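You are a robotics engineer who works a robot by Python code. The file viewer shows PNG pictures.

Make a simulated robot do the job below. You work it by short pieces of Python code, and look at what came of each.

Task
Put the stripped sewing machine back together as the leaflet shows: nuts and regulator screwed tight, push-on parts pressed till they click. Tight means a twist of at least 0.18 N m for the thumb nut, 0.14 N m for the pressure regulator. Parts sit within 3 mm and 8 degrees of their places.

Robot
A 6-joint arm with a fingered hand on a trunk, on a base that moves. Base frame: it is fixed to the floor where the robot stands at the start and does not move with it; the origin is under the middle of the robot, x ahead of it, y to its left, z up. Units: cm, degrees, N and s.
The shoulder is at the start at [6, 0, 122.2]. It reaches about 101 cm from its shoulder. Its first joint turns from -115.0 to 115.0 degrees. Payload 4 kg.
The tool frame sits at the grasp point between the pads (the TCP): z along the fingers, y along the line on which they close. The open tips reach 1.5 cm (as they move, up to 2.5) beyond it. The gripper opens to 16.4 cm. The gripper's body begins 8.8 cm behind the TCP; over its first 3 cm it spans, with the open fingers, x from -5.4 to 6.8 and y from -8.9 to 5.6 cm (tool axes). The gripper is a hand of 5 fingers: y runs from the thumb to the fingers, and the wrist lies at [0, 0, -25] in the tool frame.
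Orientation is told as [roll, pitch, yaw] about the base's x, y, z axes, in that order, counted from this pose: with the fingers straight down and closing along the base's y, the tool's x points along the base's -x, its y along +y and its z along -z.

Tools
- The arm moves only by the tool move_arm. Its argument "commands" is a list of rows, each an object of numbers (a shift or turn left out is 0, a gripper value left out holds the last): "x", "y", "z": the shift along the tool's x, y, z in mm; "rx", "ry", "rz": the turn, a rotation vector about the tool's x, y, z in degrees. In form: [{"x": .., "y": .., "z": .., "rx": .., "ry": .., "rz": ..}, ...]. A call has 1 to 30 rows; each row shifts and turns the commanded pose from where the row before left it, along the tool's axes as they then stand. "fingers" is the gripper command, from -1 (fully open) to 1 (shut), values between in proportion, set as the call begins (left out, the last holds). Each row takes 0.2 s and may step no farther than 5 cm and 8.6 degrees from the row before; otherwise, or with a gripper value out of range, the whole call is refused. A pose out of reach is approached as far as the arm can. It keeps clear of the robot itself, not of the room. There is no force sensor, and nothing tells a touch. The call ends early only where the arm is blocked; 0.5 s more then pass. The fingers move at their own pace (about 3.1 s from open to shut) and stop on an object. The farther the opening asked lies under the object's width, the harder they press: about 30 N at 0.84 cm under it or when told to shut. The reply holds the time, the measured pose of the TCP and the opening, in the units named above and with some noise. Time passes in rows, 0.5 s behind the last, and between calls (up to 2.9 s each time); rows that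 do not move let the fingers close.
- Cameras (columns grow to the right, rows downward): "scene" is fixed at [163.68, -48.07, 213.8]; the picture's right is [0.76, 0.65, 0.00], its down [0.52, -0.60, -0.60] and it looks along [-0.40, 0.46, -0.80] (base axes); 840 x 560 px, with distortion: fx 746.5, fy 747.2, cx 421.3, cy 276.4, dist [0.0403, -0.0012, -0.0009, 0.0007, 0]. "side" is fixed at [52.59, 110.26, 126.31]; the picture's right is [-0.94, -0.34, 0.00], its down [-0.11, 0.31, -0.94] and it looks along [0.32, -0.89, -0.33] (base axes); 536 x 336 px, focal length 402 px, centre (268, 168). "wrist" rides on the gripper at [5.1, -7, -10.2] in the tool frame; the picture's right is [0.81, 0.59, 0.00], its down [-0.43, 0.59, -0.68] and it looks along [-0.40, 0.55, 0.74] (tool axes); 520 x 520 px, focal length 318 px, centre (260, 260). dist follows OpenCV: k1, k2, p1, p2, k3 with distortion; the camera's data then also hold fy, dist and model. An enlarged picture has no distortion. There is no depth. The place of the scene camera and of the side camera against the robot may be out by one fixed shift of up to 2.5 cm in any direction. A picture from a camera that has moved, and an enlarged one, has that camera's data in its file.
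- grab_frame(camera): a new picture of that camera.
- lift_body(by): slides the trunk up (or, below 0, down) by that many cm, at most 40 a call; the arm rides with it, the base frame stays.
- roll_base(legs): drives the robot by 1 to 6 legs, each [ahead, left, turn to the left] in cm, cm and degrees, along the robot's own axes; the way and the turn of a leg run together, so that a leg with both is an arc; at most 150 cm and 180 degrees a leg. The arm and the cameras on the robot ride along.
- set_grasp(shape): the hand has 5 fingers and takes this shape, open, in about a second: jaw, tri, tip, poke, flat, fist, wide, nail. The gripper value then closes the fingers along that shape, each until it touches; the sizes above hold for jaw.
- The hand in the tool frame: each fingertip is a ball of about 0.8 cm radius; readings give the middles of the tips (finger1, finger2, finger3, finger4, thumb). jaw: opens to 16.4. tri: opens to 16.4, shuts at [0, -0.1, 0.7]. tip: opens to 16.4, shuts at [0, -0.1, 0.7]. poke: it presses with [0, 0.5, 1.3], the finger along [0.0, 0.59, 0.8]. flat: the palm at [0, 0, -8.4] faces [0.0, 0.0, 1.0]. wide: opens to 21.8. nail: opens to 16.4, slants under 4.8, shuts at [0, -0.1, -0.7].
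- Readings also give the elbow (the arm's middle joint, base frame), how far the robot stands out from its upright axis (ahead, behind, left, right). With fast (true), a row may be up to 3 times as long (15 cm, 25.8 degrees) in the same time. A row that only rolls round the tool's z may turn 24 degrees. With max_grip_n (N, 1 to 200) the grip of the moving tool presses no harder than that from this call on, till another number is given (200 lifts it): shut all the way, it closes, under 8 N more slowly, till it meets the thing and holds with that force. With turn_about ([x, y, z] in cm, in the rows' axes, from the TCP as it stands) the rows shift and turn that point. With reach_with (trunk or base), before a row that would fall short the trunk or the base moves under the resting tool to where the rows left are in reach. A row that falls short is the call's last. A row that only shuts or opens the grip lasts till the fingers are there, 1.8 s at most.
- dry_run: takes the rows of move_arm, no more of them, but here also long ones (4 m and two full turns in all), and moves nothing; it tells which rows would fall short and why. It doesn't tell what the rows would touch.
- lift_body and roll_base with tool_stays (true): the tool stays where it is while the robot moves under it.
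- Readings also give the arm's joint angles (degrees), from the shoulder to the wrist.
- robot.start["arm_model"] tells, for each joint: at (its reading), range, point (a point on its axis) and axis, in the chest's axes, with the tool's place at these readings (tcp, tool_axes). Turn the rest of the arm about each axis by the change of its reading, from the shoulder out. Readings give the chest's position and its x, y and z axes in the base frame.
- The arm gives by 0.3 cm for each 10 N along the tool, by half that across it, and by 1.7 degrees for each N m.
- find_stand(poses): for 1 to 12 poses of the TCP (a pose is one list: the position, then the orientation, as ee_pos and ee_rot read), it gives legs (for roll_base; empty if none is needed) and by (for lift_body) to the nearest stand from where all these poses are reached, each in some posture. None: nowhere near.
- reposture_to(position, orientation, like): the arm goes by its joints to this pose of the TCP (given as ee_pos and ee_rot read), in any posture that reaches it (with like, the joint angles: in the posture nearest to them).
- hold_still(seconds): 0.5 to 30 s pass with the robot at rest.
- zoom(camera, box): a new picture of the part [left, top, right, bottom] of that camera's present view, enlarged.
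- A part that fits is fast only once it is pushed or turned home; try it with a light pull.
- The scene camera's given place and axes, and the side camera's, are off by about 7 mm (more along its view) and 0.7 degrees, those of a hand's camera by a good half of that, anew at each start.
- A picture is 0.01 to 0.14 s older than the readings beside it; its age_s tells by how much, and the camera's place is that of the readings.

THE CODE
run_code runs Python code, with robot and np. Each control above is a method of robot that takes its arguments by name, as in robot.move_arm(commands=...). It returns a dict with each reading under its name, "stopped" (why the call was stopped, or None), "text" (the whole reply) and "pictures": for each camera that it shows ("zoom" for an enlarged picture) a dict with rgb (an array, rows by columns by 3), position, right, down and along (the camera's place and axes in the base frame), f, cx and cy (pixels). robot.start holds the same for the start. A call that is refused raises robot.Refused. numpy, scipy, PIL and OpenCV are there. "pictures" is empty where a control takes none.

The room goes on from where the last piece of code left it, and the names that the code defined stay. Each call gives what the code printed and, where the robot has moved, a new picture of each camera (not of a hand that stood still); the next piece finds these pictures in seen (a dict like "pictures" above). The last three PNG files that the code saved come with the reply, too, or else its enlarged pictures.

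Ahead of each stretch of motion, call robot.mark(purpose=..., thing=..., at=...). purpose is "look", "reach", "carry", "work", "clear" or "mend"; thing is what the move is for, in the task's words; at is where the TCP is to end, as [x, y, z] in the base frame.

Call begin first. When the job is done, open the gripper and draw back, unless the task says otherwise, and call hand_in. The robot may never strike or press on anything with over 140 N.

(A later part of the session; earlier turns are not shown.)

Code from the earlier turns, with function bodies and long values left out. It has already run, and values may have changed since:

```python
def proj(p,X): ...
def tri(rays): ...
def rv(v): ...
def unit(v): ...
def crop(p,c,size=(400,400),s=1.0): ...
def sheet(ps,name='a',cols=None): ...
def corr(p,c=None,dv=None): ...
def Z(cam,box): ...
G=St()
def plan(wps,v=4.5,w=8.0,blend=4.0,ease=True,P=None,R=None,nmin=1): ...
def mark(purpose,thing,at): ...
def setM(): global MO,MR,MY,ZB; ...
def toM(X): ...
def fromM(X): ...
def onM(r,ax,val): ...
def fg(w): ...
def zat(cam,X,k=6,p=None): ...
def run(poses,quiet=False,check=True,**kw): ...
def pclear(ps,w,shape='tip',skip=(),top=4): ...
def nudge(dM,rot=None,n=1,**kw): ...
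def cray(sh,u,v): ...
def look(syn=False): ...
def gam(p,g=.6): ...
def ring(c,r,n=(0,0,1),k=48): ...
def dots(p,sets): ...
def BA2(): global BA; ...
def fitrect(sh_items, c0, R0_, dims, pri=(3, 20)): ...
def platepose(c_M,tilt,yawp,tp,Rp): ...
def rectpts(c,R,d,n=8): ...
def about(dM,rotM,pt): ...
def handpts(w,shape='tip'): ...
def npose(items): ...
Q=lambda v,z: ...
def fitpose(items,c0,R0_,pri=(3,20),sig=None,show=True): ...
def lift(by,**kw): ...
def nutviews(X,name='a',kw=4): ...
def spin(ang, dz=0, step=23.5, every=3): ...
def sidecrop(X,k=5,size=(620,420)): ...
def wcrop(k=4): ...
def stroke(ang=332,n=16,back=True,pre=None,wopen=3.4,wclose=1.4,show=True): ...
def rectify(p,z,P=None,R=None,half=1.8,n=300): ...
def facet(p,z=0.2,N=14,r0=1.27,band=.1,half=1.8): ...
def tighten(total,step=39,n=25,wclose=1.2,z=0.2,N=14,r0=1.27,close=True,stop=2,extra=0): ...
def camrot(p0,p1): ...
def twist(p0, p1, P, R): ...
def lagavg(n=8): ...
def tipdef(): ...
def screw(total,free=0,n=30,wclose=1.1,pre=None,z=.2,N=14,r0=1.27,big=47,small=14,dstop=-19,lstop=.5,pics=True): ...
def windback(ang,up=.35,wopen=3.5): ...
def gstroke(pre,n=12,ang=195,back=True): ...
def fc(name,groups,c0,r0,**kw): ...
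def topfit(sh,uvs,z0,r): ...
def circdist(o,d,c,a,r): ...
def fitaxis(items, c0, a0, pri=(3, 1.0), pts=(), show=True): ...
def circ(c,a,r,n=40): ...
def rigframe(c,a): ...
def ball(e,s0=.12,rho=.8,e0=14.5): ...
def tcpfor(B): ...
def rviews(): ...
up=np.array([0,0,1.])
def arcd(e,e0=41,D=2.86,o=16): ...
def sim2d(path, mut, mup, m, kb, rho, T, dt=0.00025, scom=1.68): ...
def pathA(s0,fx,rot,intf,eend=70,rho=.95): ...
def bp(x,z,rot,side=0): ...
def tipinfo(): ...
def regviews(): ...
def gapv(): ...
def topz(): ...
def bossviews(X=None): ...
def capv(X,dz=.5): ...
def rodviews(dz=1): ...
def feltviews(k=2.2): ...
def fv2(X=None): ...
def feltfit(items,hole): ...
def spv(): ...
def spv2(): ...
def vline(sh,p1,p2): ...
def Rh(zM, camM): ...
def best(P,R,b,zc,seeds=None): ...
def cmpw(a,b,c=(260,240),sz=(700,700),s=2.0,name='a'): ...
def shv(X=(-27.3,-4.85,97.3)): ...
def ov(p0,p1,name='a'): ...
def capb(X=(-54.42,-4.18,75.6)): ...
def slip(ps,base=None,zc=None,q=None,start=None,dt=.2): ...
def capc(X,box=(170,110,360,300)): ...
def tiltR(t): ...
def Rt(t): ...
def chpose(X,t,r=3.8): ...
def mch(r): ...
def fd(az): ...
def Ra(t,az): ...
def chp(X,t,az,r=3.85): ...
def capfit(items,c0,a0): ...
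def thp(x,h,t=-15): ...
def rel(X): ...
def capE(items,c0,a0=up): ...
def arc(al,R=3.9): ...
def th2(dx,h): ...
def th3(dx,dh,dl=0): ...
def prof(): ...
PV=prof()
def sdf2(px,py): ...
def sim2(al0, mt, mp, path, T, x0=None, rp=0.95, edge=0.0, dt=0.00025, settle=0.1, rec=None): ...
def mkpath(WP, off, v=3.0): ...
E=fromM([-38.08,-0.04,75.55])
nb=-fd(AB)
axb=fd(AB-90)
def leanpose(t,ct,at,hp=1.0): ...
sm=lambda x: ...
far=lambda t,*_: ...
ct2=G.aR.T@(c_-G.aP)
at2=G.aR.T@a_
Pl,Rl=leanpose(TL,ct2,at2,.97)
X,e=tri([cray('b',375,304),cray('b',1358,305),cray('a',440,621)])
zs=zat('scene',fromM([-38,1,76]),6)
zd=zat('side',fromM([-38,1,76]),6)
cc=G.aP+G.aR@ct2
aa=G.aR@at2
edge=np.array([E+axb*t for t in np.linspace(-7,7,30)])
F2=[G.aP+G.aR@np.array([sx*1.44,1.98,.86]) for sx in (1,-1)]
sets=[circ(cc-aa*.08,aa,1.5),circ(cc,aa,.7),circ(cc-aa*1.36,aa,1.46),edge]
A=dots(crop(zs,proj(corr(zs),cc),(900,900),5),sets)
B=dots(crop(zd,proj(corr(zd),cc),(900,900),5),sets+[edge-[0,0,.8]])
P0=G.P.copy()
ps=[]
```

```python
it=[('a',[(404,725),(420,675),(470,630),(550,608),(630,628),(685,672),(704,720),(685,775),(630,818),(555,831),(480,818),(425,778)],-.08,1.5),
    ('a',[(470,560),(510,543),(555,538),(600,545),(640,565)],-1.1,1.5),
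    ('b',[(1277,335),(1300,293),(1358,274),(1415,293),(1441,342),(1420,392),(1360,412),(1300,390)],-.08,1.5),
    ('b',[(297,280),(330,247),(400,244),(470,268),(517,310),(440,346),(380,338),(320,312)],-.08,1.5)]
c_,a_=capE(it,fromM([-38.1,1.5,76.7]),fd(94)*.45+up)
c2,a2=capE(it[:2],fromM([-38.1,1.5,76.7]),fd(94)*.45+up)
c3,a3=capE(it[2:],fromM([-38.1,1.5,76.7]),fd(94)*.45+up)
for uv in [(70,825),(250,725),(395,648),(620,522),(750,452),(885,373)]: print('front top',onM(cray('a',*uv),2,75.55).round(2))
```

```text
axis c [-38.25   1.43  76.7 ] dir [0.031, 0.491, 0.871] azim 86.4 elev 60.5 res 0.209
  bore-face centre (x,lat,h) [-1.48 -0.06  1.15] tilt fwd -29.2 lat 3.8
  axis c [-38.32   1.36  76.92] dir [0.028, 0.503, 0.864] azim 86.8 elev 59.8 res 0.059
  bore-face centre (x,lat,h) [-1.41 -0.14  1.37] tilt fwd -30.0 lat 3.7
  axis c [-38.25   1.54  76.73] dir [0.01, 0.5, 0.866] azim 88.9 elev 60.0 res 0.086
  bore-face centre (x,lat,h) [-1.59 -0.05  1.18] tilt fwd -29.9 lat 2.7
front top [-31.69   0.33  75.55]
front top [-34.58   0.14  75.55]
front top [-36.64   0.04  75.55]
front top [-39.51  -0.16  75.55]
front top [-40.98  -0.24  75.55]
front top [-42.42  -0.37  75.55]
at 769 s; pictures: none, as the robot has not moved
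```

```python
def capsd(X,cb,a):
    X=np.atleast_2d(X);d=X-(cb-a*.85);q=d@a;rad=d-np.outer(q,a);rho=np.linalg.norm(rad,axis=1)
    dd,nx,ny=sdf2(rho,q);return dd,rad/rho[:,None]*nx[:,None]+np.outer(ny,a)
FA=np.radians([-90,-18,54,126,198]);FN=['th','f1','f2','f3','f4']
def touch(P,R,cb,a):
    rs=np.linspace(4,1,301);out=[]
    for t in FA:
        X=P+(np.c_[rs*np.cos(t),rs*np.sin(t),np.full(301,.86)])@R.T;d,n=capsd(X,cb,a);i=np.argmax(d<.95)
        out.append((rs[i],X[i],n[i],X[i]-n[i]*.95))
    return out
al_=np.radians(30);a0_=unit(fd(88.5)*np.sin(al_)+up*np.cos(al_))
cb=fromM([-38.28,1.47,74.75+1.46*np.sin(al_)+1.36*np.cos(al_)])
fw=unit(a0_*[1,1,0]);foot=cb-a0_*1.36+1.46*(fw*np.cos(al_)-up*np.sin(al_));print(toM(cb),toM(foot))
AZ2=90.
for t in (-2,0,2,4):
    R=Ra(t,AZ2+180);best_=None
    for x in np.linspace(.6,1.6,51):
        P=cb*[1,1,0]+fw*(x-1.48)+[0,0,74.75+1.80-2.5*np.sin(np.radians(t))]-R[:,2]*.86
        o=touch(P,R,cb,a0_);e=abs(o[0][0]-(o[2][0]+o[3][0])/2)
        if best_ is None or e<best_[0]: best_=(e,x,o,P)
    e,x,o,P=best_
    print('t',t,'x %.2f'%x,[ '%s r%.2f h%.2f nz%.0f s%.2f'%(n,q[0],q[1][2]-74.75,np.degrees(np.arcsin(q[2][2])),(cb-q[3])@a0_) for n,q in zip(FN,o)])
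    F=(o[2][1]+o[3][1])/2-foot;fx,fh=F@fw,F[2]
    tt=np.degrees(np.arccos(.95/np.hypot(fx,fh))-np.arctan2(fx,fh));print('   pivot till pads down %.1f -> alpha %.1f'%(tt,30+tt))
```

```text
[-38.28   1.47  76.66] [-38.26   2.05  74.75]
t -2 x 1.08 ['th r2.43 h1.80 nz21 s1.36', 'f1 r2.36 h1.86 nz12 s0.63', 'f2 r2.45 h1.96 nz35 s0.00', 'f3 r2.43 h1.96 nz37 s0.00', 'f4 r2.37 h1.86 nz11 s0.58']
   pivot till pads down 37.5 -> alpha 67.5
t 0 x 1.14 ['th r2.49 h1.80 nz21 s1.36', 'f1 r2.40 h1.80 nz11 s0.66', 'f2 r2.49 h1.80 nz26 s0.00', 'f3 r2.47 h1.80 nz28 s0.00', 'f4 r2.40 h1.80 nz10 s0.60']
   pivot till pads down 32.1 -> alpha 62.1
t 2 x 1.16 ['th r2.51 h1.80 nz21 s1.36', 'f1 r2.42 h1.74 nz10 s0.71', 'f2 r2.53 h1.64 nz17 s0.01', 'f3 r2.52 h1.64 nz19 s0.01', 'f4 r2.41 h1.74 nz9 s0.65']
   pivot till pads down 26.9 -> alpha 56.9
t 4 x 1.20 ['th r2.55 h1.80 nz21 s1.36', 'f1 r2.44 h1.68 nz10 s0.75', 'f2 r2.54 h1.48 nz8 s0.00', 'f3 r2.53 h1.48 nz10 s0.00', 'f4 r2.44 h1.68 nz9 s0.68']
   pivot till pads down 21.4 -> alpha 51.4
at 769 s; pictures: none, as the robot has not moved
```

```python
R2=Ra(1,AZ2+180)
P2=cb*[1,1,0]+fw*(1.15-1.48)+[0,0,74.75+1.82-2.5*np.sin(np.radians(1))]-R2[:,2]*.86+R2@np.array([.05,-.08,0])
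ps=plan([(P2+[0,0,.5],rv(-axb*8)@R2),(P2+[0,0,.04],R2)],v=.5,w=4.5,blend=.5)
for p,r in ps:
    X=p+(np.c_[4.25*np.cos(FA),4.25*np.sin(FA),np.full(5,.86)])@r.T
    print((capsd(X,cb,a0_)[0]-.95).round(2),(X[:,2]-74.75).round(2),((X-E)@-nb).round(1))
pclear(ps,6.1,'jaw',top=8)
```

```text
[3.82 2.76 0.39 0.45 2.81] [4.91 3.43 1.05 1.06 3.45] [-4.  -1.4  2.7  2.7 -1.5]
[3.54 2.59 0.54 0.59 2.65] [4.53 3.23 1.16 1.19 3.27] [-3.9 -1.2  3.1  3.  -1.3]
[3.24 2.43 0.73 0.78 2.48] [4.16 3.03 1.28 1.32 3.1 ] [-3.7 -0.9  3.5  3.3 -1.2]
[2.92 2.28 0.95 0.99 2.31] [3.77 2.84 1.41 1.46 2.92] [-3.6 -0.6  3.8  3.6 -1. ]
[2.58 2.16 1.21 1.22 2.15] [3.39 2.65 1.55 1.6  2.74] [-3.4 -0.3  4.2  3.9 -0.8]
[2.24 2.05 1.47 1.45 1.99] [2.99 2.47 1.7  1.75 2.55] [-3.2 -0.1  4.5  4.2 -0.6]
[1.99 1.97 1.59 1.54 1.89] [2.47 2.17 1.74 1.77 2.22] [-3.2  0.   4.6  4.3 -0.5]
[1.85 1.91 1.64 1.59 1.83] [2.06 1.94 1.75 1.76 1.95] [-3.1  0.1  4.7  4.3 -0.5]
[1.8  1.89 1.66 1.6  1.8 ] [1.89 1.84 1.76 1.76 1.84] [-3.1  0.1  4.7  4.4 -0.5]
9 rows, ikerr 0.00 q end [   9.   63.    0.   69.   -1.   47. -139.] min [   2.   55.    0.   69.  -61.   23. -139.] max [  9.  63.   0.  90.  -1.  47. -82.] [(0.2, 'peg1', 'f1', 0), (0.22, 'board1', 'f1', 8), (0.22, 'board1', 'f4', 8), (0.26, 'board1', 'thumb', 8), (0.42, 'table', 'f2', 0), (0.43, 'table', 'f3', 0), (1.07, 'table', 'f1', 8), (1.07, 'table', 'f4', 8)]
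at 769 s; pictures: none, as the robot has not moved
```

```python
ps=[(p+[0,0,dz],r) for (p,r),dz in zip(ps,[.15,.25,.25,.2,.15,.1,.08,.06,.06])]
mark('mend','blue cap',P2)
run(ps,max_grip_n=3)
look();capc([-38.08,1.0,76.2]);print((P2-G.aP)@MR)
```

```text
t 771.1 pos [61.07 19.49 77.57] rot [-1.2, 0.2, 5.6] w 6.08 err [0.1  0.08 0.08] [-0.22  0.18  0.4 ] q [8.7, 62.1, 0.0, 70.4, -1.2, 46.6, -138.8] stop None
  true M [-38.26   1.22  77.45] z-axis [-0.004, -0.022, -1.0] yaw -179.7 dev [ 0.08  0.14 -0.04] [-0.27  0.21  0.33] w 6.08
[[3.55, -1.21, 0.5], [2.19, 3.14, 0.69], [-2.23, 3.09, 0.72], [-3.65, -1.19, 0.56], [-0.02, -3.77, 0.67]] [61.07, 19.49, 77.57]
[-0.08 -0.14 -0.06]
at 771 s; pictures: scene, wrist, side, a.png, b.png
```

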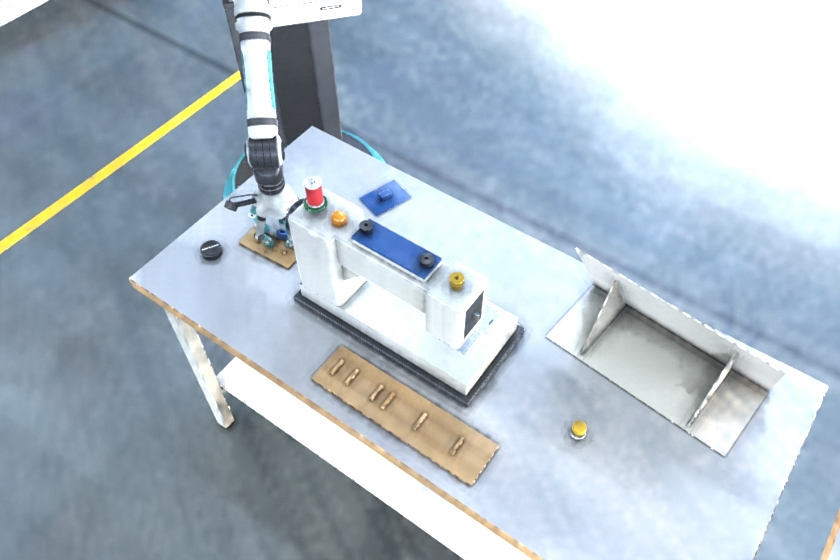

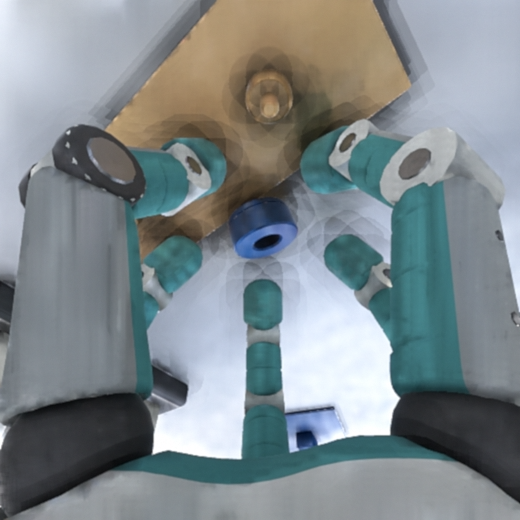

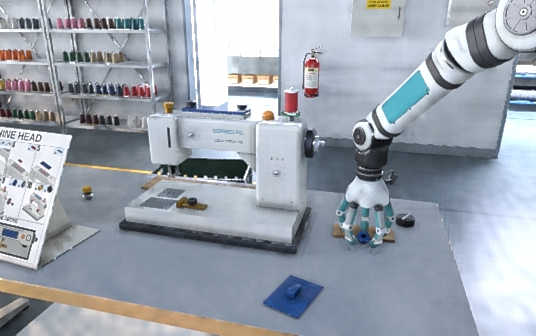

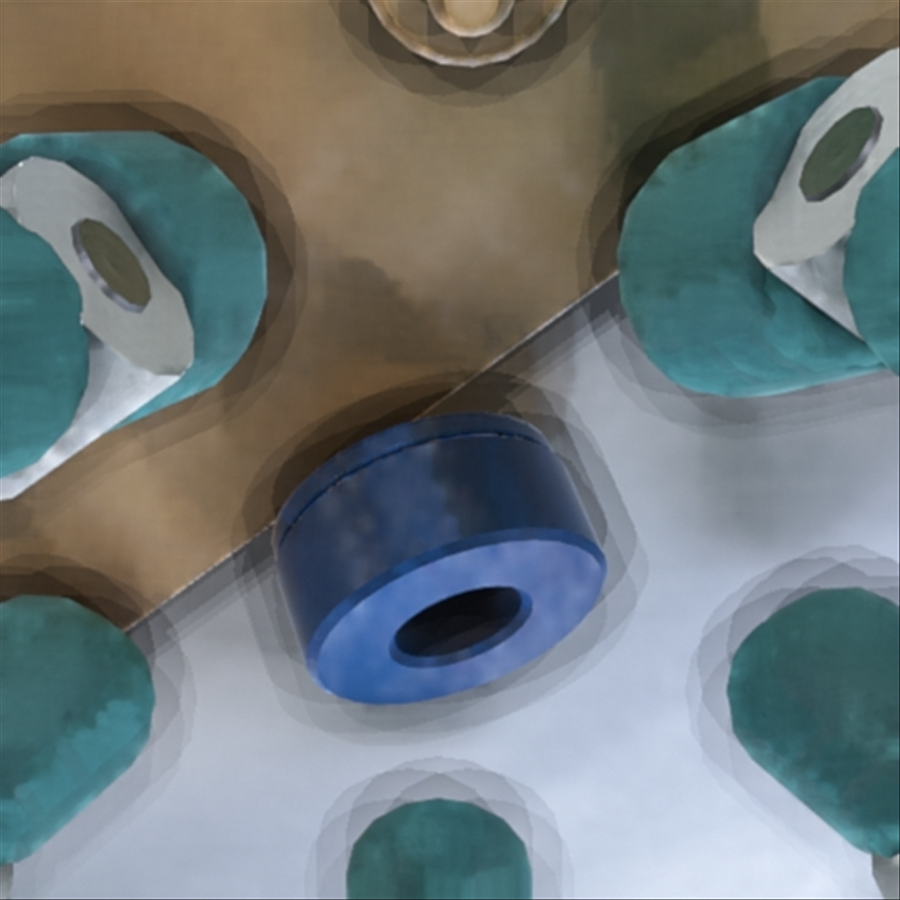

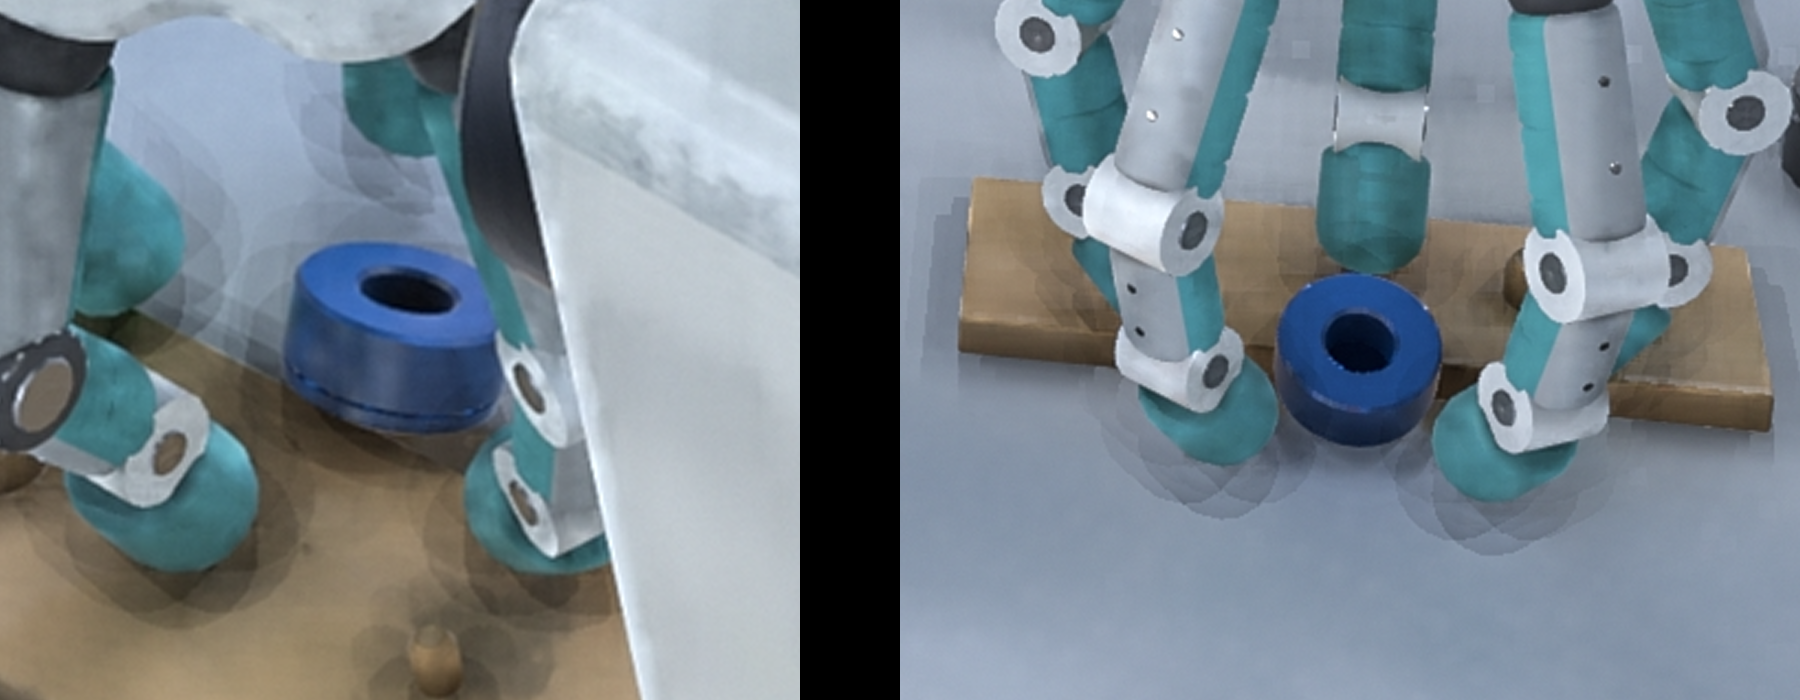

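```python
it=[('a',[(307,660),(330,615),(400,563),(470,535),(530,527),(585,537),(606,565),(590,610),(520,665),(450,694),(380,704),(325,692)],-.08,1.5),
    ('a',[(282,535),(330,485),(400,450),(470,434),(530,440)],-1.1,1.5),
    ('a',[(295,492),(350,445),(420,420),(480,412),(530,425)],-1.36,1.46)]
c_,a_=capE(it,cb,a0_)
print(G.aR.T@(c_-G.aP),G.aR.T@a_)
for name,c in (('wrist',c_),('model',cb)):
    o=touch(G.aP+G.aR@np.array([-.05,.1,0])*(name=='wrist'),G.aR,c,a_ if name=='wrist' else a0_)
    print(name,[ '%s r%.2f h%.2f nz%.0f s%.2f'%(n,q[0],q[1][2]-74.75,np.degrees(np.arcsin(q[2][2])),(c-q[3])@a_) for n,q in zip(FN,o)])
for uv in [(135,622),(260,530),(430,403),(610,275)]: print('front top',onM(cray('a',*uv),2,75.55).round(2))
```

```text
axis c [-38.26   1.54  76.85] dir [-0.041, 0.493, 0.869] azim 94.8 elev 60.4 res 0.027
  bore-face centre (x,lat,h) [-1.59 -0.06  1.3 ] tilt fwd -29.6 lat -0.3
[-0.01  0.33  0.6 ] [ 0.04  0.47 -0.88]
wrist ['th r2.61 h1.89 nz16 s1.36', 'f1 r2.46 h1.86 nz7 s0.61', 'f2 r2.47 h1.80 nz19 s0.00', 'f3 r2.48 h1.79 nz13 s0.00', 'f4 r2.44 h1.84 nz10 s0.80']
model ['th r2.52 h1.89 nz21 s1.25', 'f1 r2.43 h1.86 nz11 s0.50', 'f2 r2.44 h1.80 nz27 s-0.04', 'f3 r2.40 h1.79 nz28 s0.07', 'f4 r2.39 h1.85 nz9 s0.59']
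front top [-34.97   0.33  75.55]
front top [-36.78   0.21  75.55]
front top [-38.98   0.04  75.55]
front top [-41.    -0.07  75.55]
at 771 s; pictures: none, as the robot has not moved
```

```python
w_a=Z('wrist',[170,110,360,300])
P1=G.P+MR@np.array([0,-.13,0])
run([(P1,G.R)]*14,fingers=1,max_grip_n=3,quiet=True)
print(G.r['width'],G.r['fingertips'])
look();capc([-38.08,1.0,76.2])
```

```text
2.32 [[1.83, -0.6, 0.69], [0.96, 1.44, 0.56], [-0.98, 1.58, 0.61], [-1.99, -0.71, 0.73], [0.05, -2.06, 0.66]]
  true M [-38.47   0.86  77.53] z-axis [-0.004, -0.021, -1.0] yaw -179.7 dev [-0.13 -0.08  0.05] [-0.22  0.23  0.28] w 2.32
[[1.83, -0.6, 0.69], [0.96, 1.44, 0.56], [-0.98, 1.58, 0.61], [-1.99, -0.71, 0.73], [0.05, -2.06, 0.66]] [61.12, 19.25, 77.72]
at 774 s; pictures: scene, wrist, side, a.png, b.png
```

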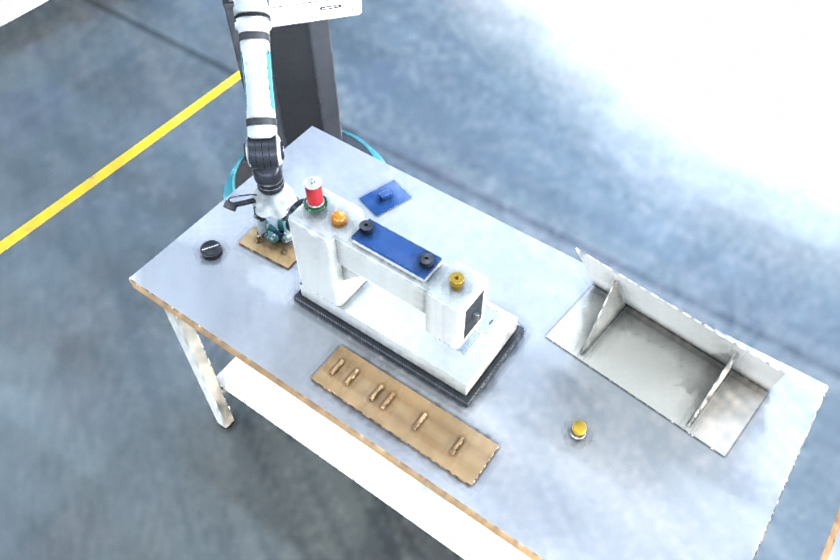

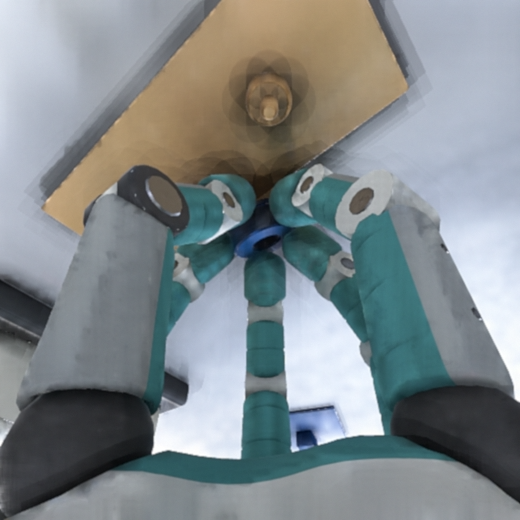

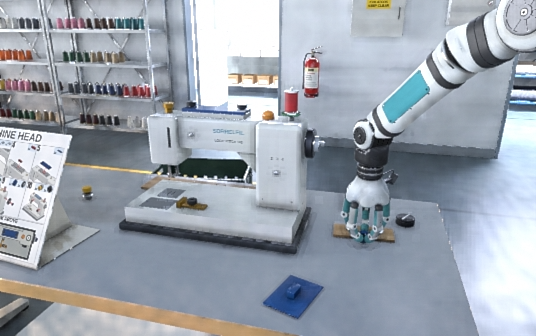

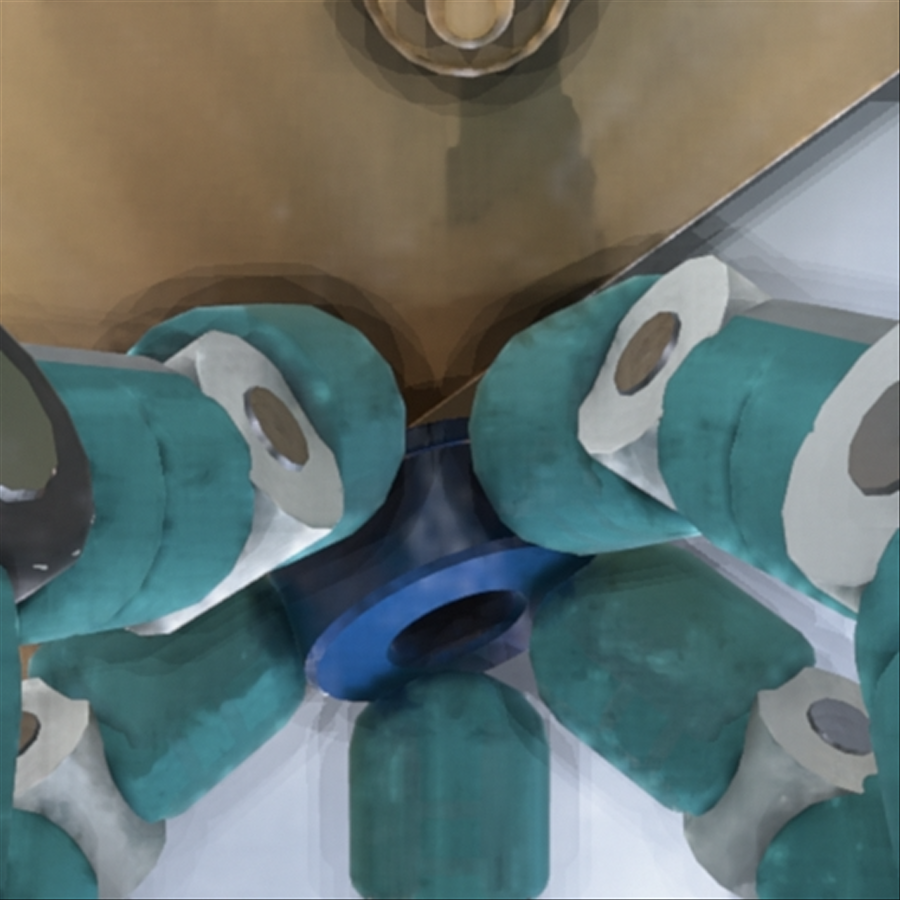

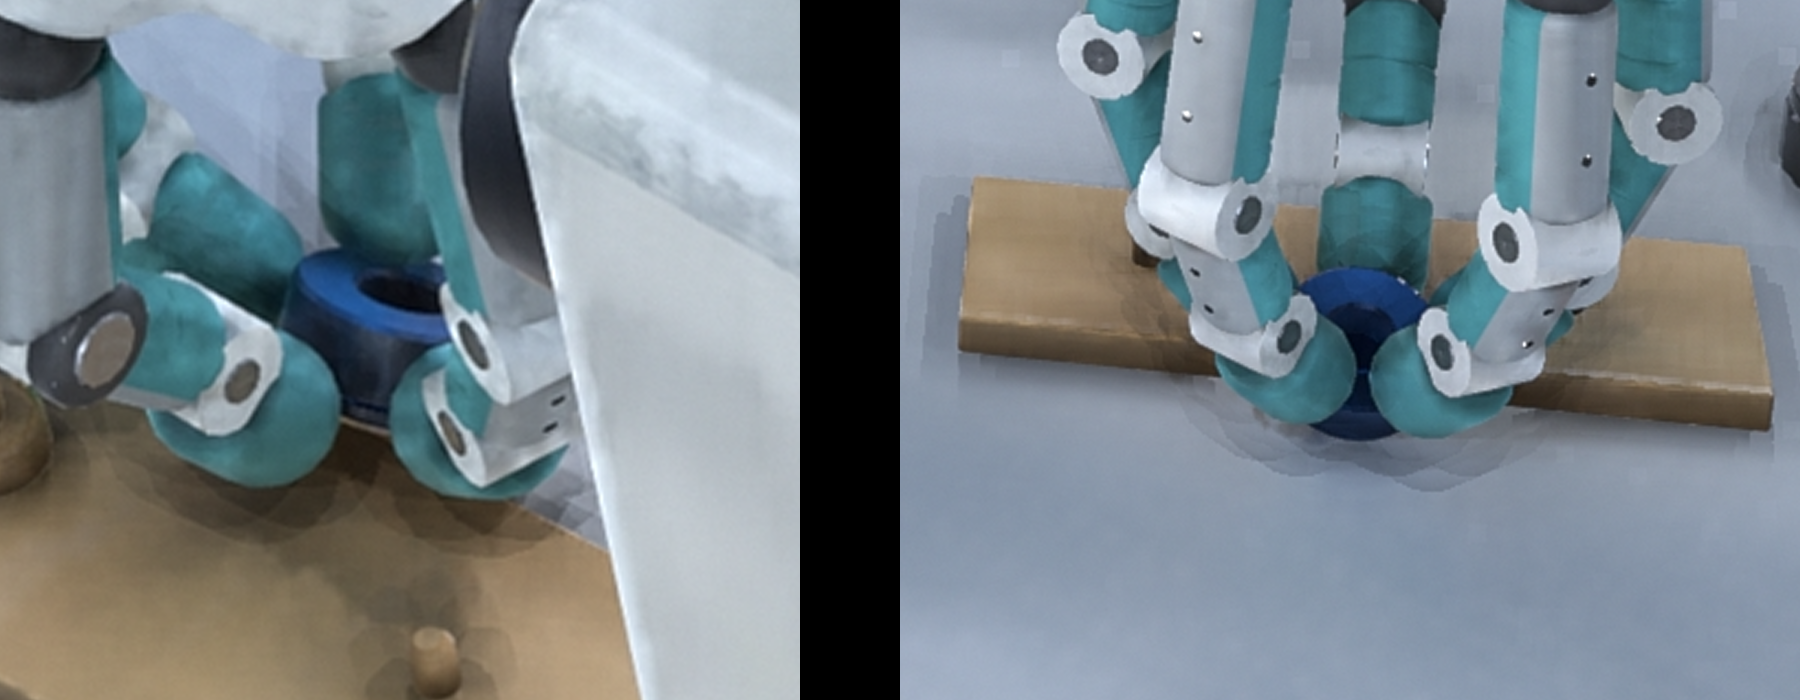

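```python
it=[('a',[(305,668),(325,627),(390,578),(460,548),(510,538),(320,693),(355,702)],-.08,1.5),
    ('a',[(410,455),(440,445),(468,440)],-1.1,1.5),
    ('a',[(412,429),(440,422),(467,418)],-1.36,1.46),
    ('a',[(387,652),(420,615),(470,594),(515,592),(528,605),(500,638),(450,663),(405,668)],0,.70)]
c_,a_=capE(it,cb,a0_)
c4,a4=capE(it+[('b',[(298,278),(320,253),(400,337),(340,318)],-.08,1.5),('b',[(1300,290),(1358,268),(1415,288),(1360,378)],-.08,1.5)],cb,a0_)
ct3=G.aR.T@(c_-G.aP);at3=G.aR.T@a_;print(ct3,at3)
o=touch(G.aP+G.aR@np.array([-.05,.1,0]),G.aR,c_,a_)
print([ '%s r%.2f h%.2f nz%.0f s%.2f'%(n,q[0],q[1][2]-74.75,np.degrees(np.arcsin(q[2][2])),(c_-q[3])@a_) for n,q in zip(FN,o)])
for uv in [(415,423),(475,378),(600,290),(750,180),(895,75)]: print('front top',onM(cray('a',*uv),2,75.55).round(2))
```

```text
axis c [-38.4    1.24  76.85] dir [-0.035, 0.544, 0.839] azim 93.7 elev 57.0 res 0.017
  bore-face centre (x,lat,h) [-1.3  -0.22  1.3 ] tilt fwd -33.0 lat 0.3
  axis c [-38.34   1.33  76.71] dir [-0.052, 0.535, 0.843] azim 95.5 elev 57.5 res 0.570
  bore-face centre (x,lat,h) [-1.39 -0.16  1.16] tilt fwd -32.5 lat -0.7
[-0.08  0.39  0.68] [ 0.04  0.53 -0.85]
['th r2.59 h1.98 nz14 s1.36', 'f1 r2.38 h1.95 nz9 s0.61', 'f2 r2.40 h1.89 nz25 s0.00', 'f3 r2.49 h1.87 nz21 s0.00', 'f4 r2.49 h1.93 nz12 s0.80']
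front top [-38.93  -0.19  75.55]
front top [-39.66  -0.25  75.55]
front top [-41.05  -0.31  75.55]
front top [-42.59  -0.42  75.55]
front top [-43.93  -0.5   75.55]
at 774 s; pictures: none, as the robot has not moved
```

```python
zA=Z('wrist',[170,110,360,300])
ft_t=np.array([0,.82,2.61]);F0=G.P+G.R@ft_t;R0_=G.R.copy();ps=[]
for i in range(1,11):
    s=sm(i/10)*.6+.4*i/10
    R=rv(-axb*29*s)@rv(up*3*s)@R0_
    F=F0+nb*.95*s**1.3+[0,0,.12*np.sin(np.pi*min(1,i/10*1.0))**.5+.04]
    ps.append((F-R@ft_t,R))
print(ps[-1][1][:,2]@MR);pclear(ps,2.3,'jaw',top=6)
mark('mend','blue cap',ps[-1][0])
run(ps)
look();capc([-38.08,1.0,76.2]);zB=Z('wrist',[170,110,360,300]);ov(zA,zB,'c')
```

```text
[ 0.04 -0.5  -0.87]
10 rows, ikerr 0.00 q end [  1.  55.   0.  93. -65.  22. -76.] min [   1.   55.    0.   72.  -65.   22. -138.] max [  9.  61.   0.  93.  -2.  45. -76.] [(0.46, 'board1', 'f1', 0), (0.47, 'board1', 'f4', 0), (0.48, 'board1', 'thumb', 0), (0.49, 'table', 'f2', 9), (0.51, 'table', 'f3', 9), (1.26, 'table', 'f1', 0)]
t 776.5 pos [61.12 20.06 77.79] rot [-29.7, -0.6, 8.7] w 2.33 err [0.16 0.36 0.22] [0.29 0.03 0.35] q [1.3, 54.2, 0.0, 93.2, -64.4, 22.3, -76.5] stop None
  true M [-38.37   1.56  77.64] z-axis [0.037, -0.496, -0.867] yaw -176.7 dev [-0.04  0.2   0.07] [0.14 0.03 0.13] w 2.33
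[[1.77, -0.56, 0.55], [1.05, 1.25, 0.66], [-1.15, 1.5, 0.63], [-1.99, -0.71, 0.73], [0.05, -2.06, 0.66]] [61.12, 20.06, 77.79]
at 776 s; pictures: scene, wrist, side, a.png, b.png, c.png
```

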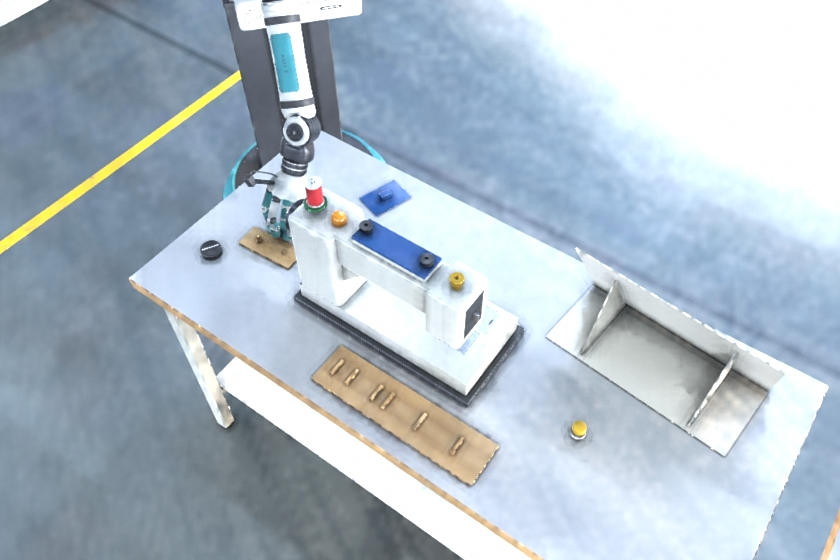

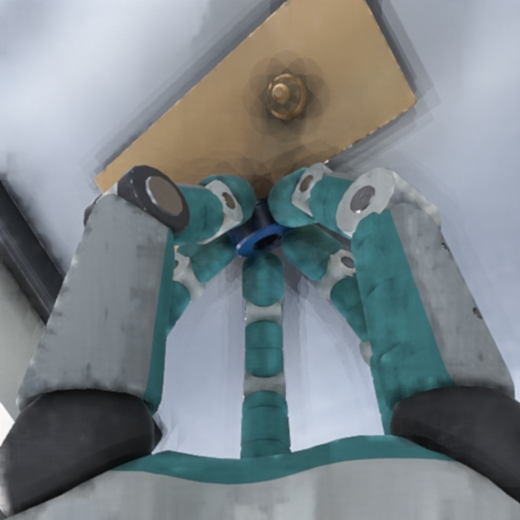

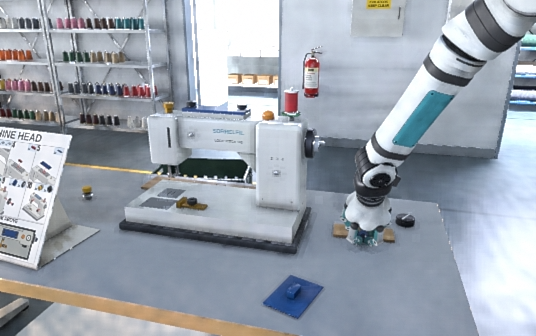

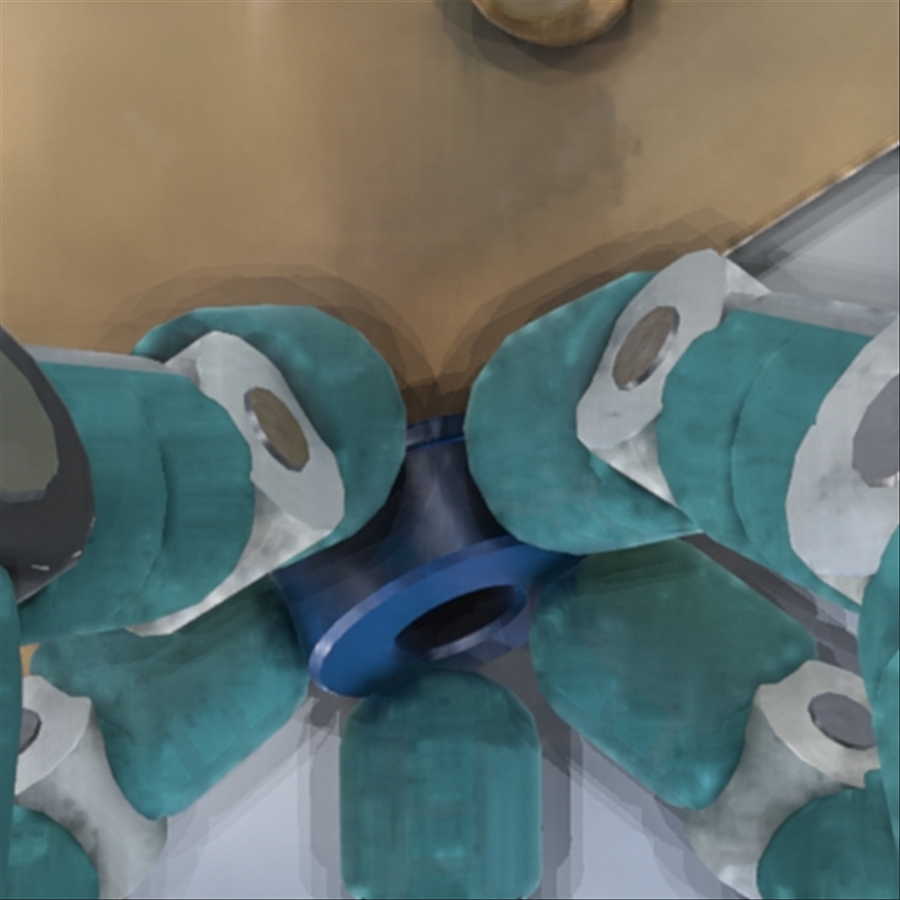

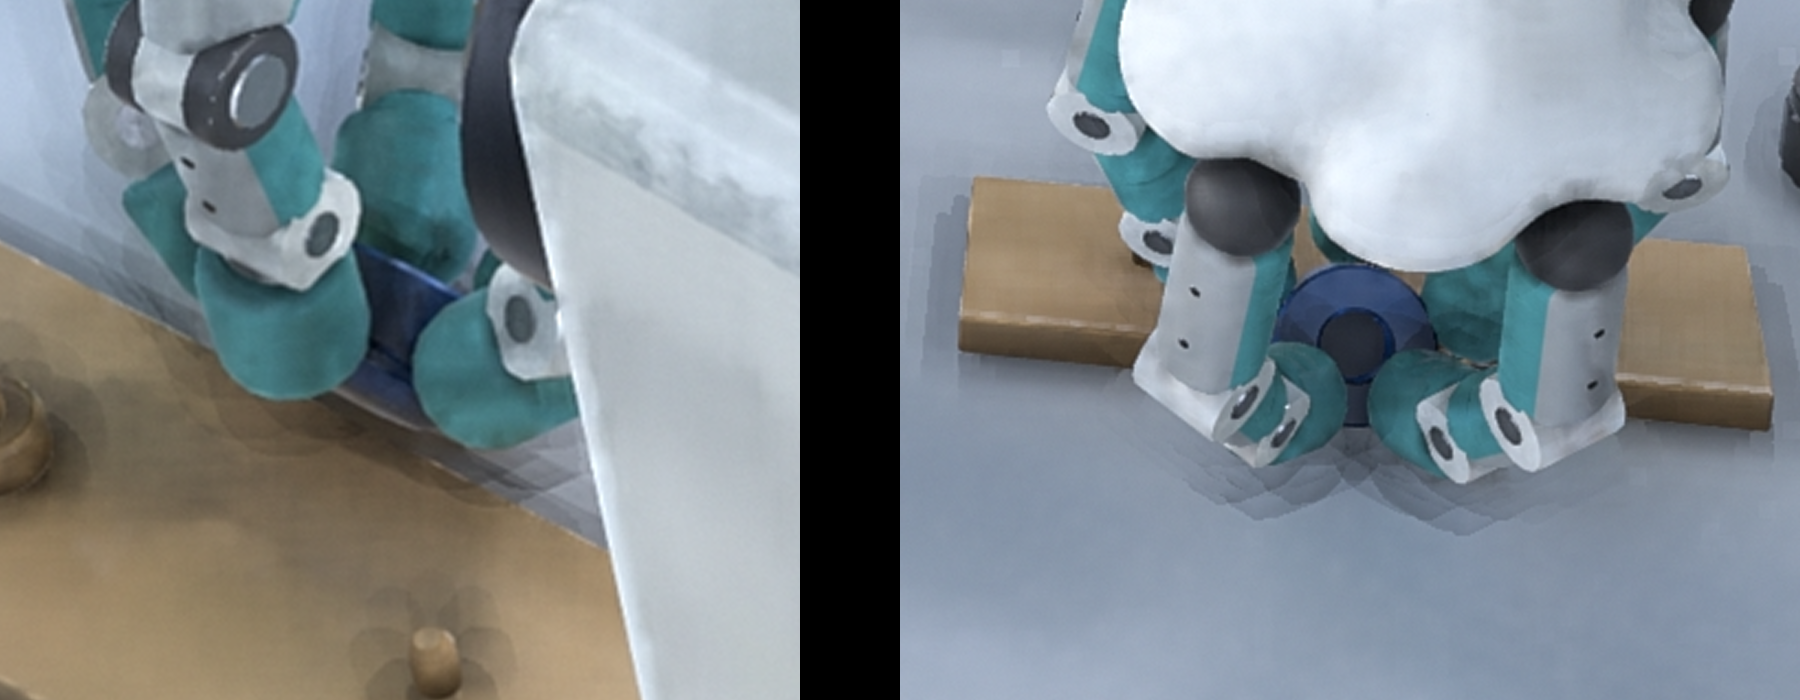

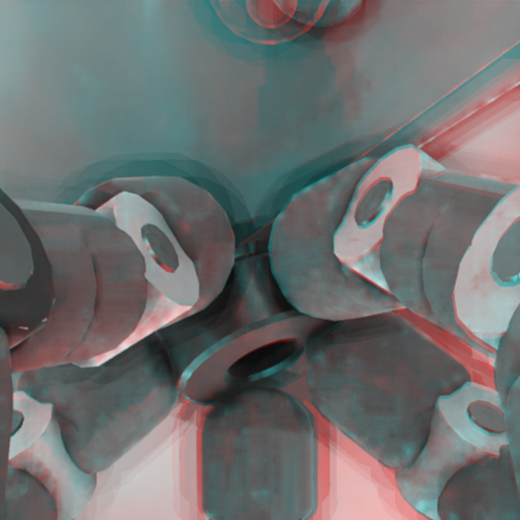

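```python
it=[('a',[(308,666),(328,623),(392,574),(460,545),(508,535),(320,688),(352,696)],-.08,1.5),
    ('a',[(410,451),(440,441),(463,436)],-1.1,1.5),
    ('a',[(412,425),(440,418),(462,414)],-1.36,1.46),
    ('a',[(395,645),(425,610),(470,590),(515,586),(527,600),(500,632),(450,656),(410,660)],0,.70)]
c_,a_=capE(it,G.aP+G.aR@ct3,G.aR@at3)
its=[('b',[(1280,320),(1305,282),(1355,265),(1410,285),(1435,335),(1357,425)],-.08,1.5),('b',[(1317,345),(1355,307),(1393,345),(1355,384)],0,.7),
     ('b',[(362,244),(410,265),(455,290)],-.08,1.5),('b',[(372,350),(405,372)],-1.1,1.5),('b',[(368,368),(410,388)],-1.36,1.46)]
c4,a4=capE(its,c_,a_)
def lean_info(c,a,Ee):
    al=np.arctan2(a@-nb,a[2]);cm=c-a*.85;x,h=(cm-Ee)@-nb,cm[2]-74.75;co,s=np.cos(al),np.sin(al)
    d=sdf2(np.array([-x*co-(.8-h)*s]),np.array([-x*s+(.8-h)*co]))[0][0]
    print('alpha %.1f CoM x %.2f h %.2f foot h %.2f gap %.2f'%(np.degrees(al),x,h,h+(-PV[:,0]*s+PV[:,1]*co).min(),d))
for uv in [(735,247),(820,193),(895,143)]: print('front top',rel(fromM(onM(cray('a',*uv),2,75.55))))
for uv in [(5,246),(150,322),(500,493),(600,542)]: print('scene front top',rel(fromM(onM(cray('b',*uv),2,75.55))))
lean_info(c_,a_,E);lean_info(c4,a4,E)
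print([toM(G.aP+G.aR@np.array([sx*1.3,1.8,.86])) for sx in (1,-1)])
```

```text
axis c [-38.29   1.54  76.77] dir [-0.097, 0.885, 0.455] azim 96.3 elev 27.1 res 0.035
  bore-face centre (x,lat,h) [-1.59 -0.1   1.22] tilt fwd -62.9 lat -1.8
  axis c [-38.17   1.83  76.74] dir [0.064, 0.918, 0.391] azim 86.0 elev 23.0 res 0.077
  bore-face centre (x,lat,h) [-1.87  0.05  1.19] tilt fwd -66.8 lat 7.5
front top [ 0.02 -3.84  0.  ]
front top [ 0.01 -4.69  0.  ]
front top [ 0.01 -5.42  0.  ]
scene front top [-0.14 -6.06  0.  ]
scene front top [-0.08 -3.53  0.  ]
scene front top [-0.12  2.33  0.  ]
scene front top [-0.12  3.98  0.  ]
alpha 62.9 CoM x 0.83 h 1.63 foot h 0.10 gap 0.26
alpha 66.8 CoM x 1.10 h 1.66 foot h 0.12 gap 0.49
[array([-39.72,   2.62,  75.98]), array([-37.12,   2.77,  76.01])]
at 776 s; pictures: none, as the robot has not moved
```

```python
F0=G.P+G.R@ft_t;R0_=G.R.copy();ps=[]
for s in (.3,.7,.92,1):
    R=rv(-axb*6*s)@R0_;ps.append((F0+nb*.36*s+[0,0,-.06*s]-R@ft_t,R))
run(ps)
look();capc([-38.08,1.0,76.2]);zC=Z('wrist',[170,110,360,300]);ov(zB,zC,'c')
print('foot',rel(G.aP+G.aR@ft_t))
```

```text
t 777.6 pos [61.17 19.94 77.61] rot [-35.7, -0.7, 8.7] w 2.28 err [0.2  0.33 0.17] [0.29 0.03 0.28] q [-0.2, 54.8, 0.0, 95.4, -83.6, 24.6, -56.5] stop None
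  true M [-38.17   1.47  77.61] z-axis [0.044, -0.582, -0.812] yaw -176.5 dev [0.15 0.19 0.17] [0.28 0.09 0.27] w 2.28
[[1.91, -0.61, 0.7], [1.05, 1.25, 0.66], [-1.15, 1.5, 0.63], [-1.99, -0.71, 0.73], [0.05, -2.06, 0.66]] [61.17, 19.94, 77.61]
foot [-0.65  0.04 -0.54]
at 778 s; pictures: scene, wrist, side, a.png, b.png, c.png
```

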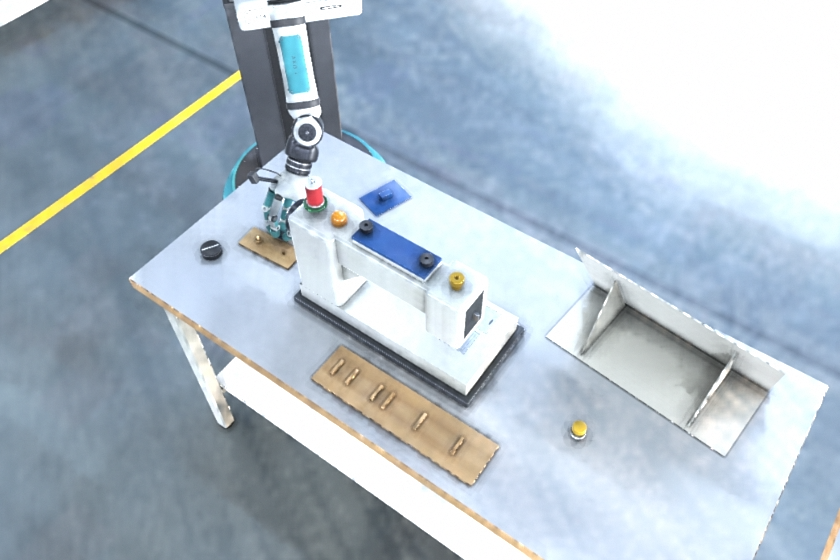

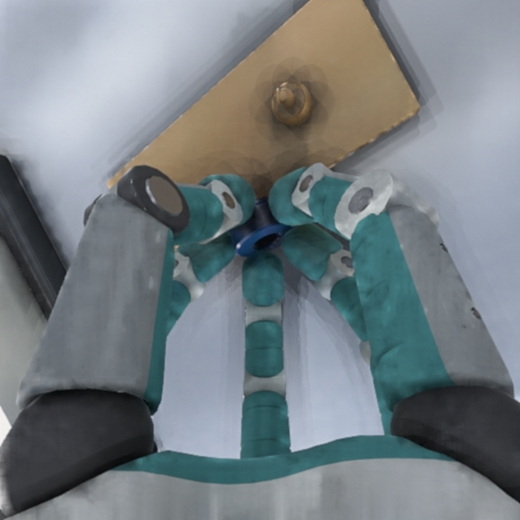

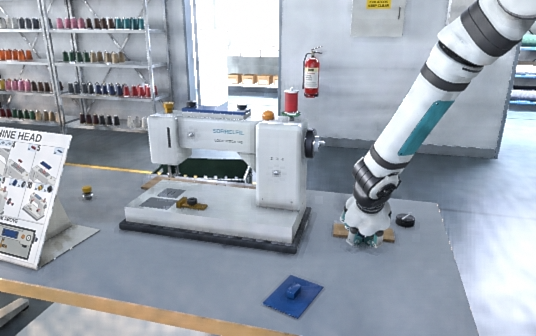

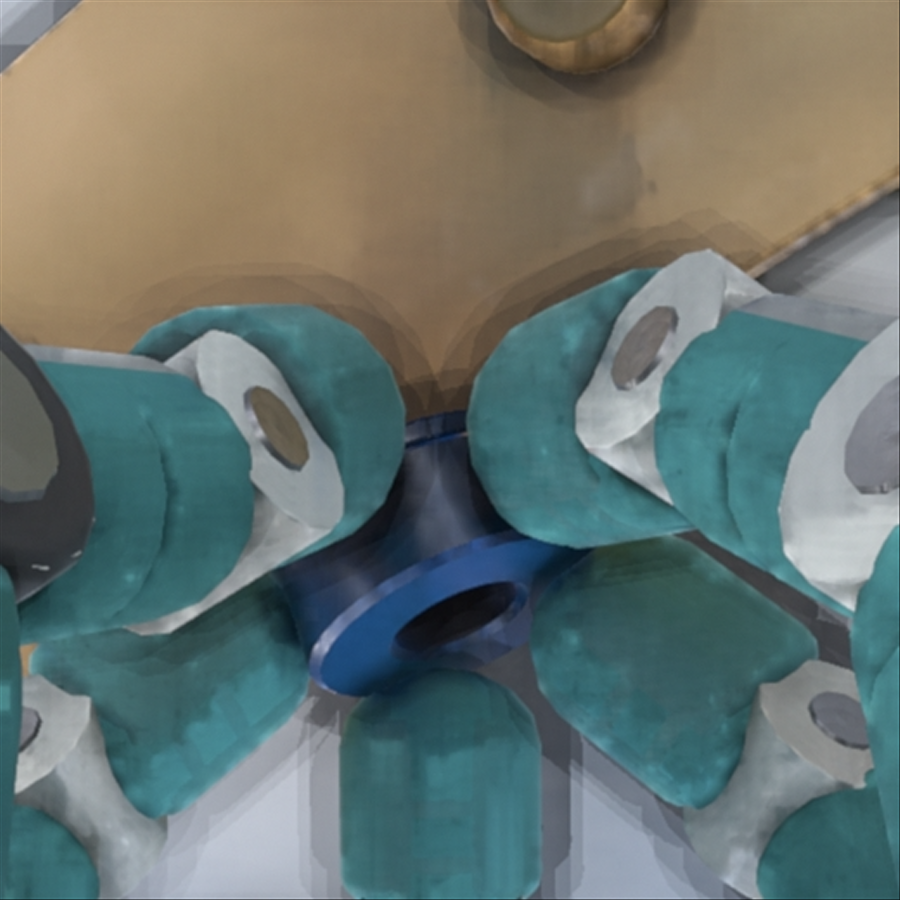

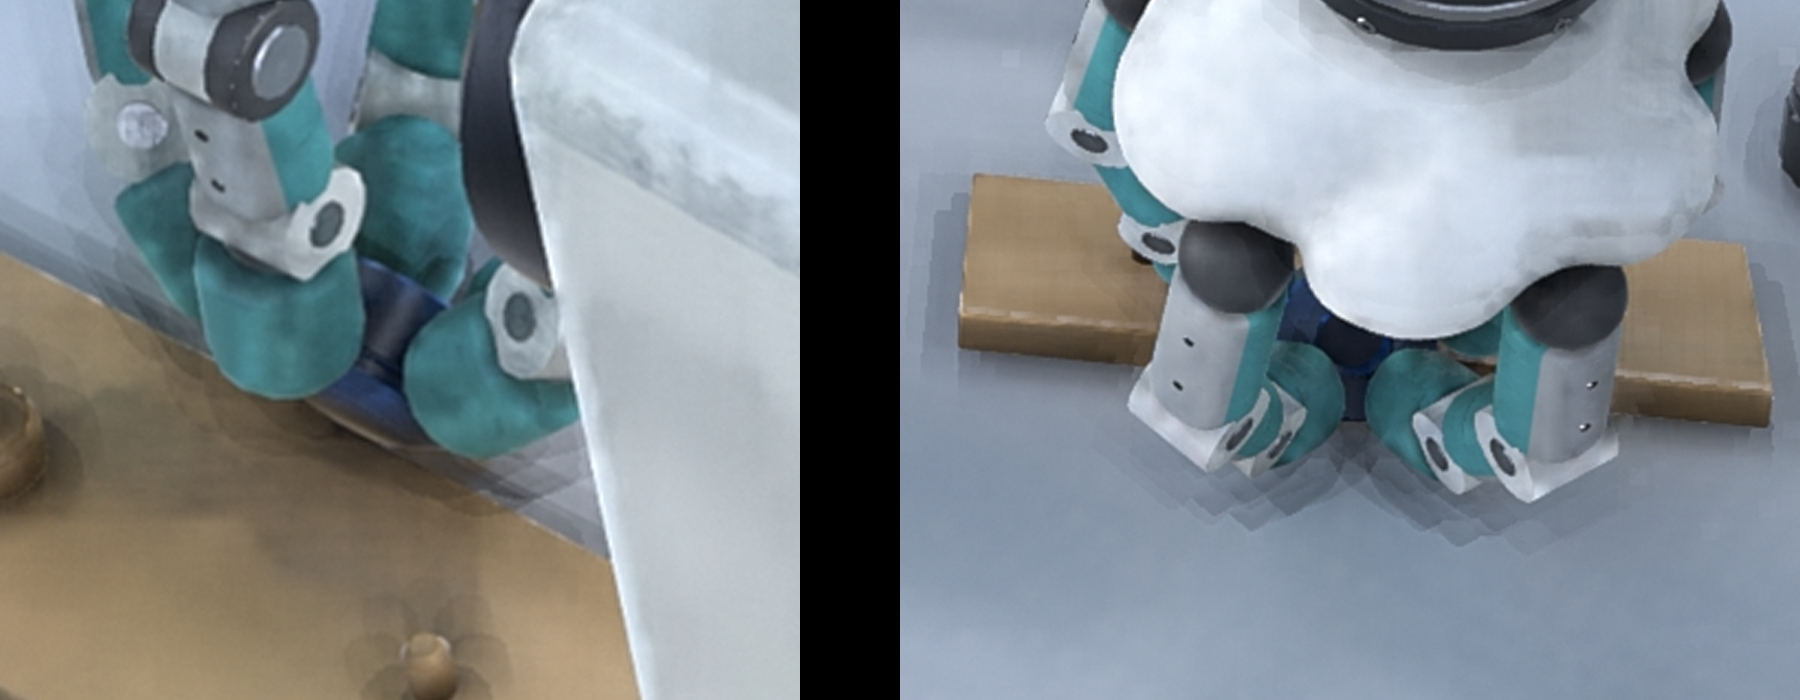

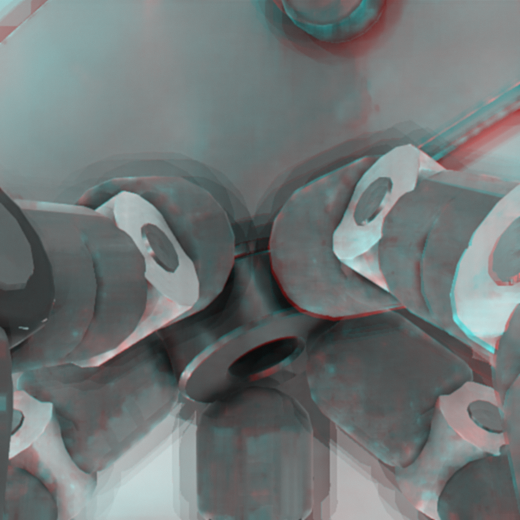

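```python
nudge([0,.03,-.19],n=2)
look();print('foot',rel(G.aP+G.aR@ft_t));zD=Z('wrist',[170,110,360,300]);ov(zC,zD,'c')
```

```text
true M [-38.25   1.42  77.47] z-axis [0.043, -0.585, -0.81] yaw -176.6 dev [0.07 0.11 0.22] [0.11 0.06 0.14] w 2.29
foot [-0.6  -0.05 -0.67]
at 778 s; pictures: scene, wrist, side, c.png
```

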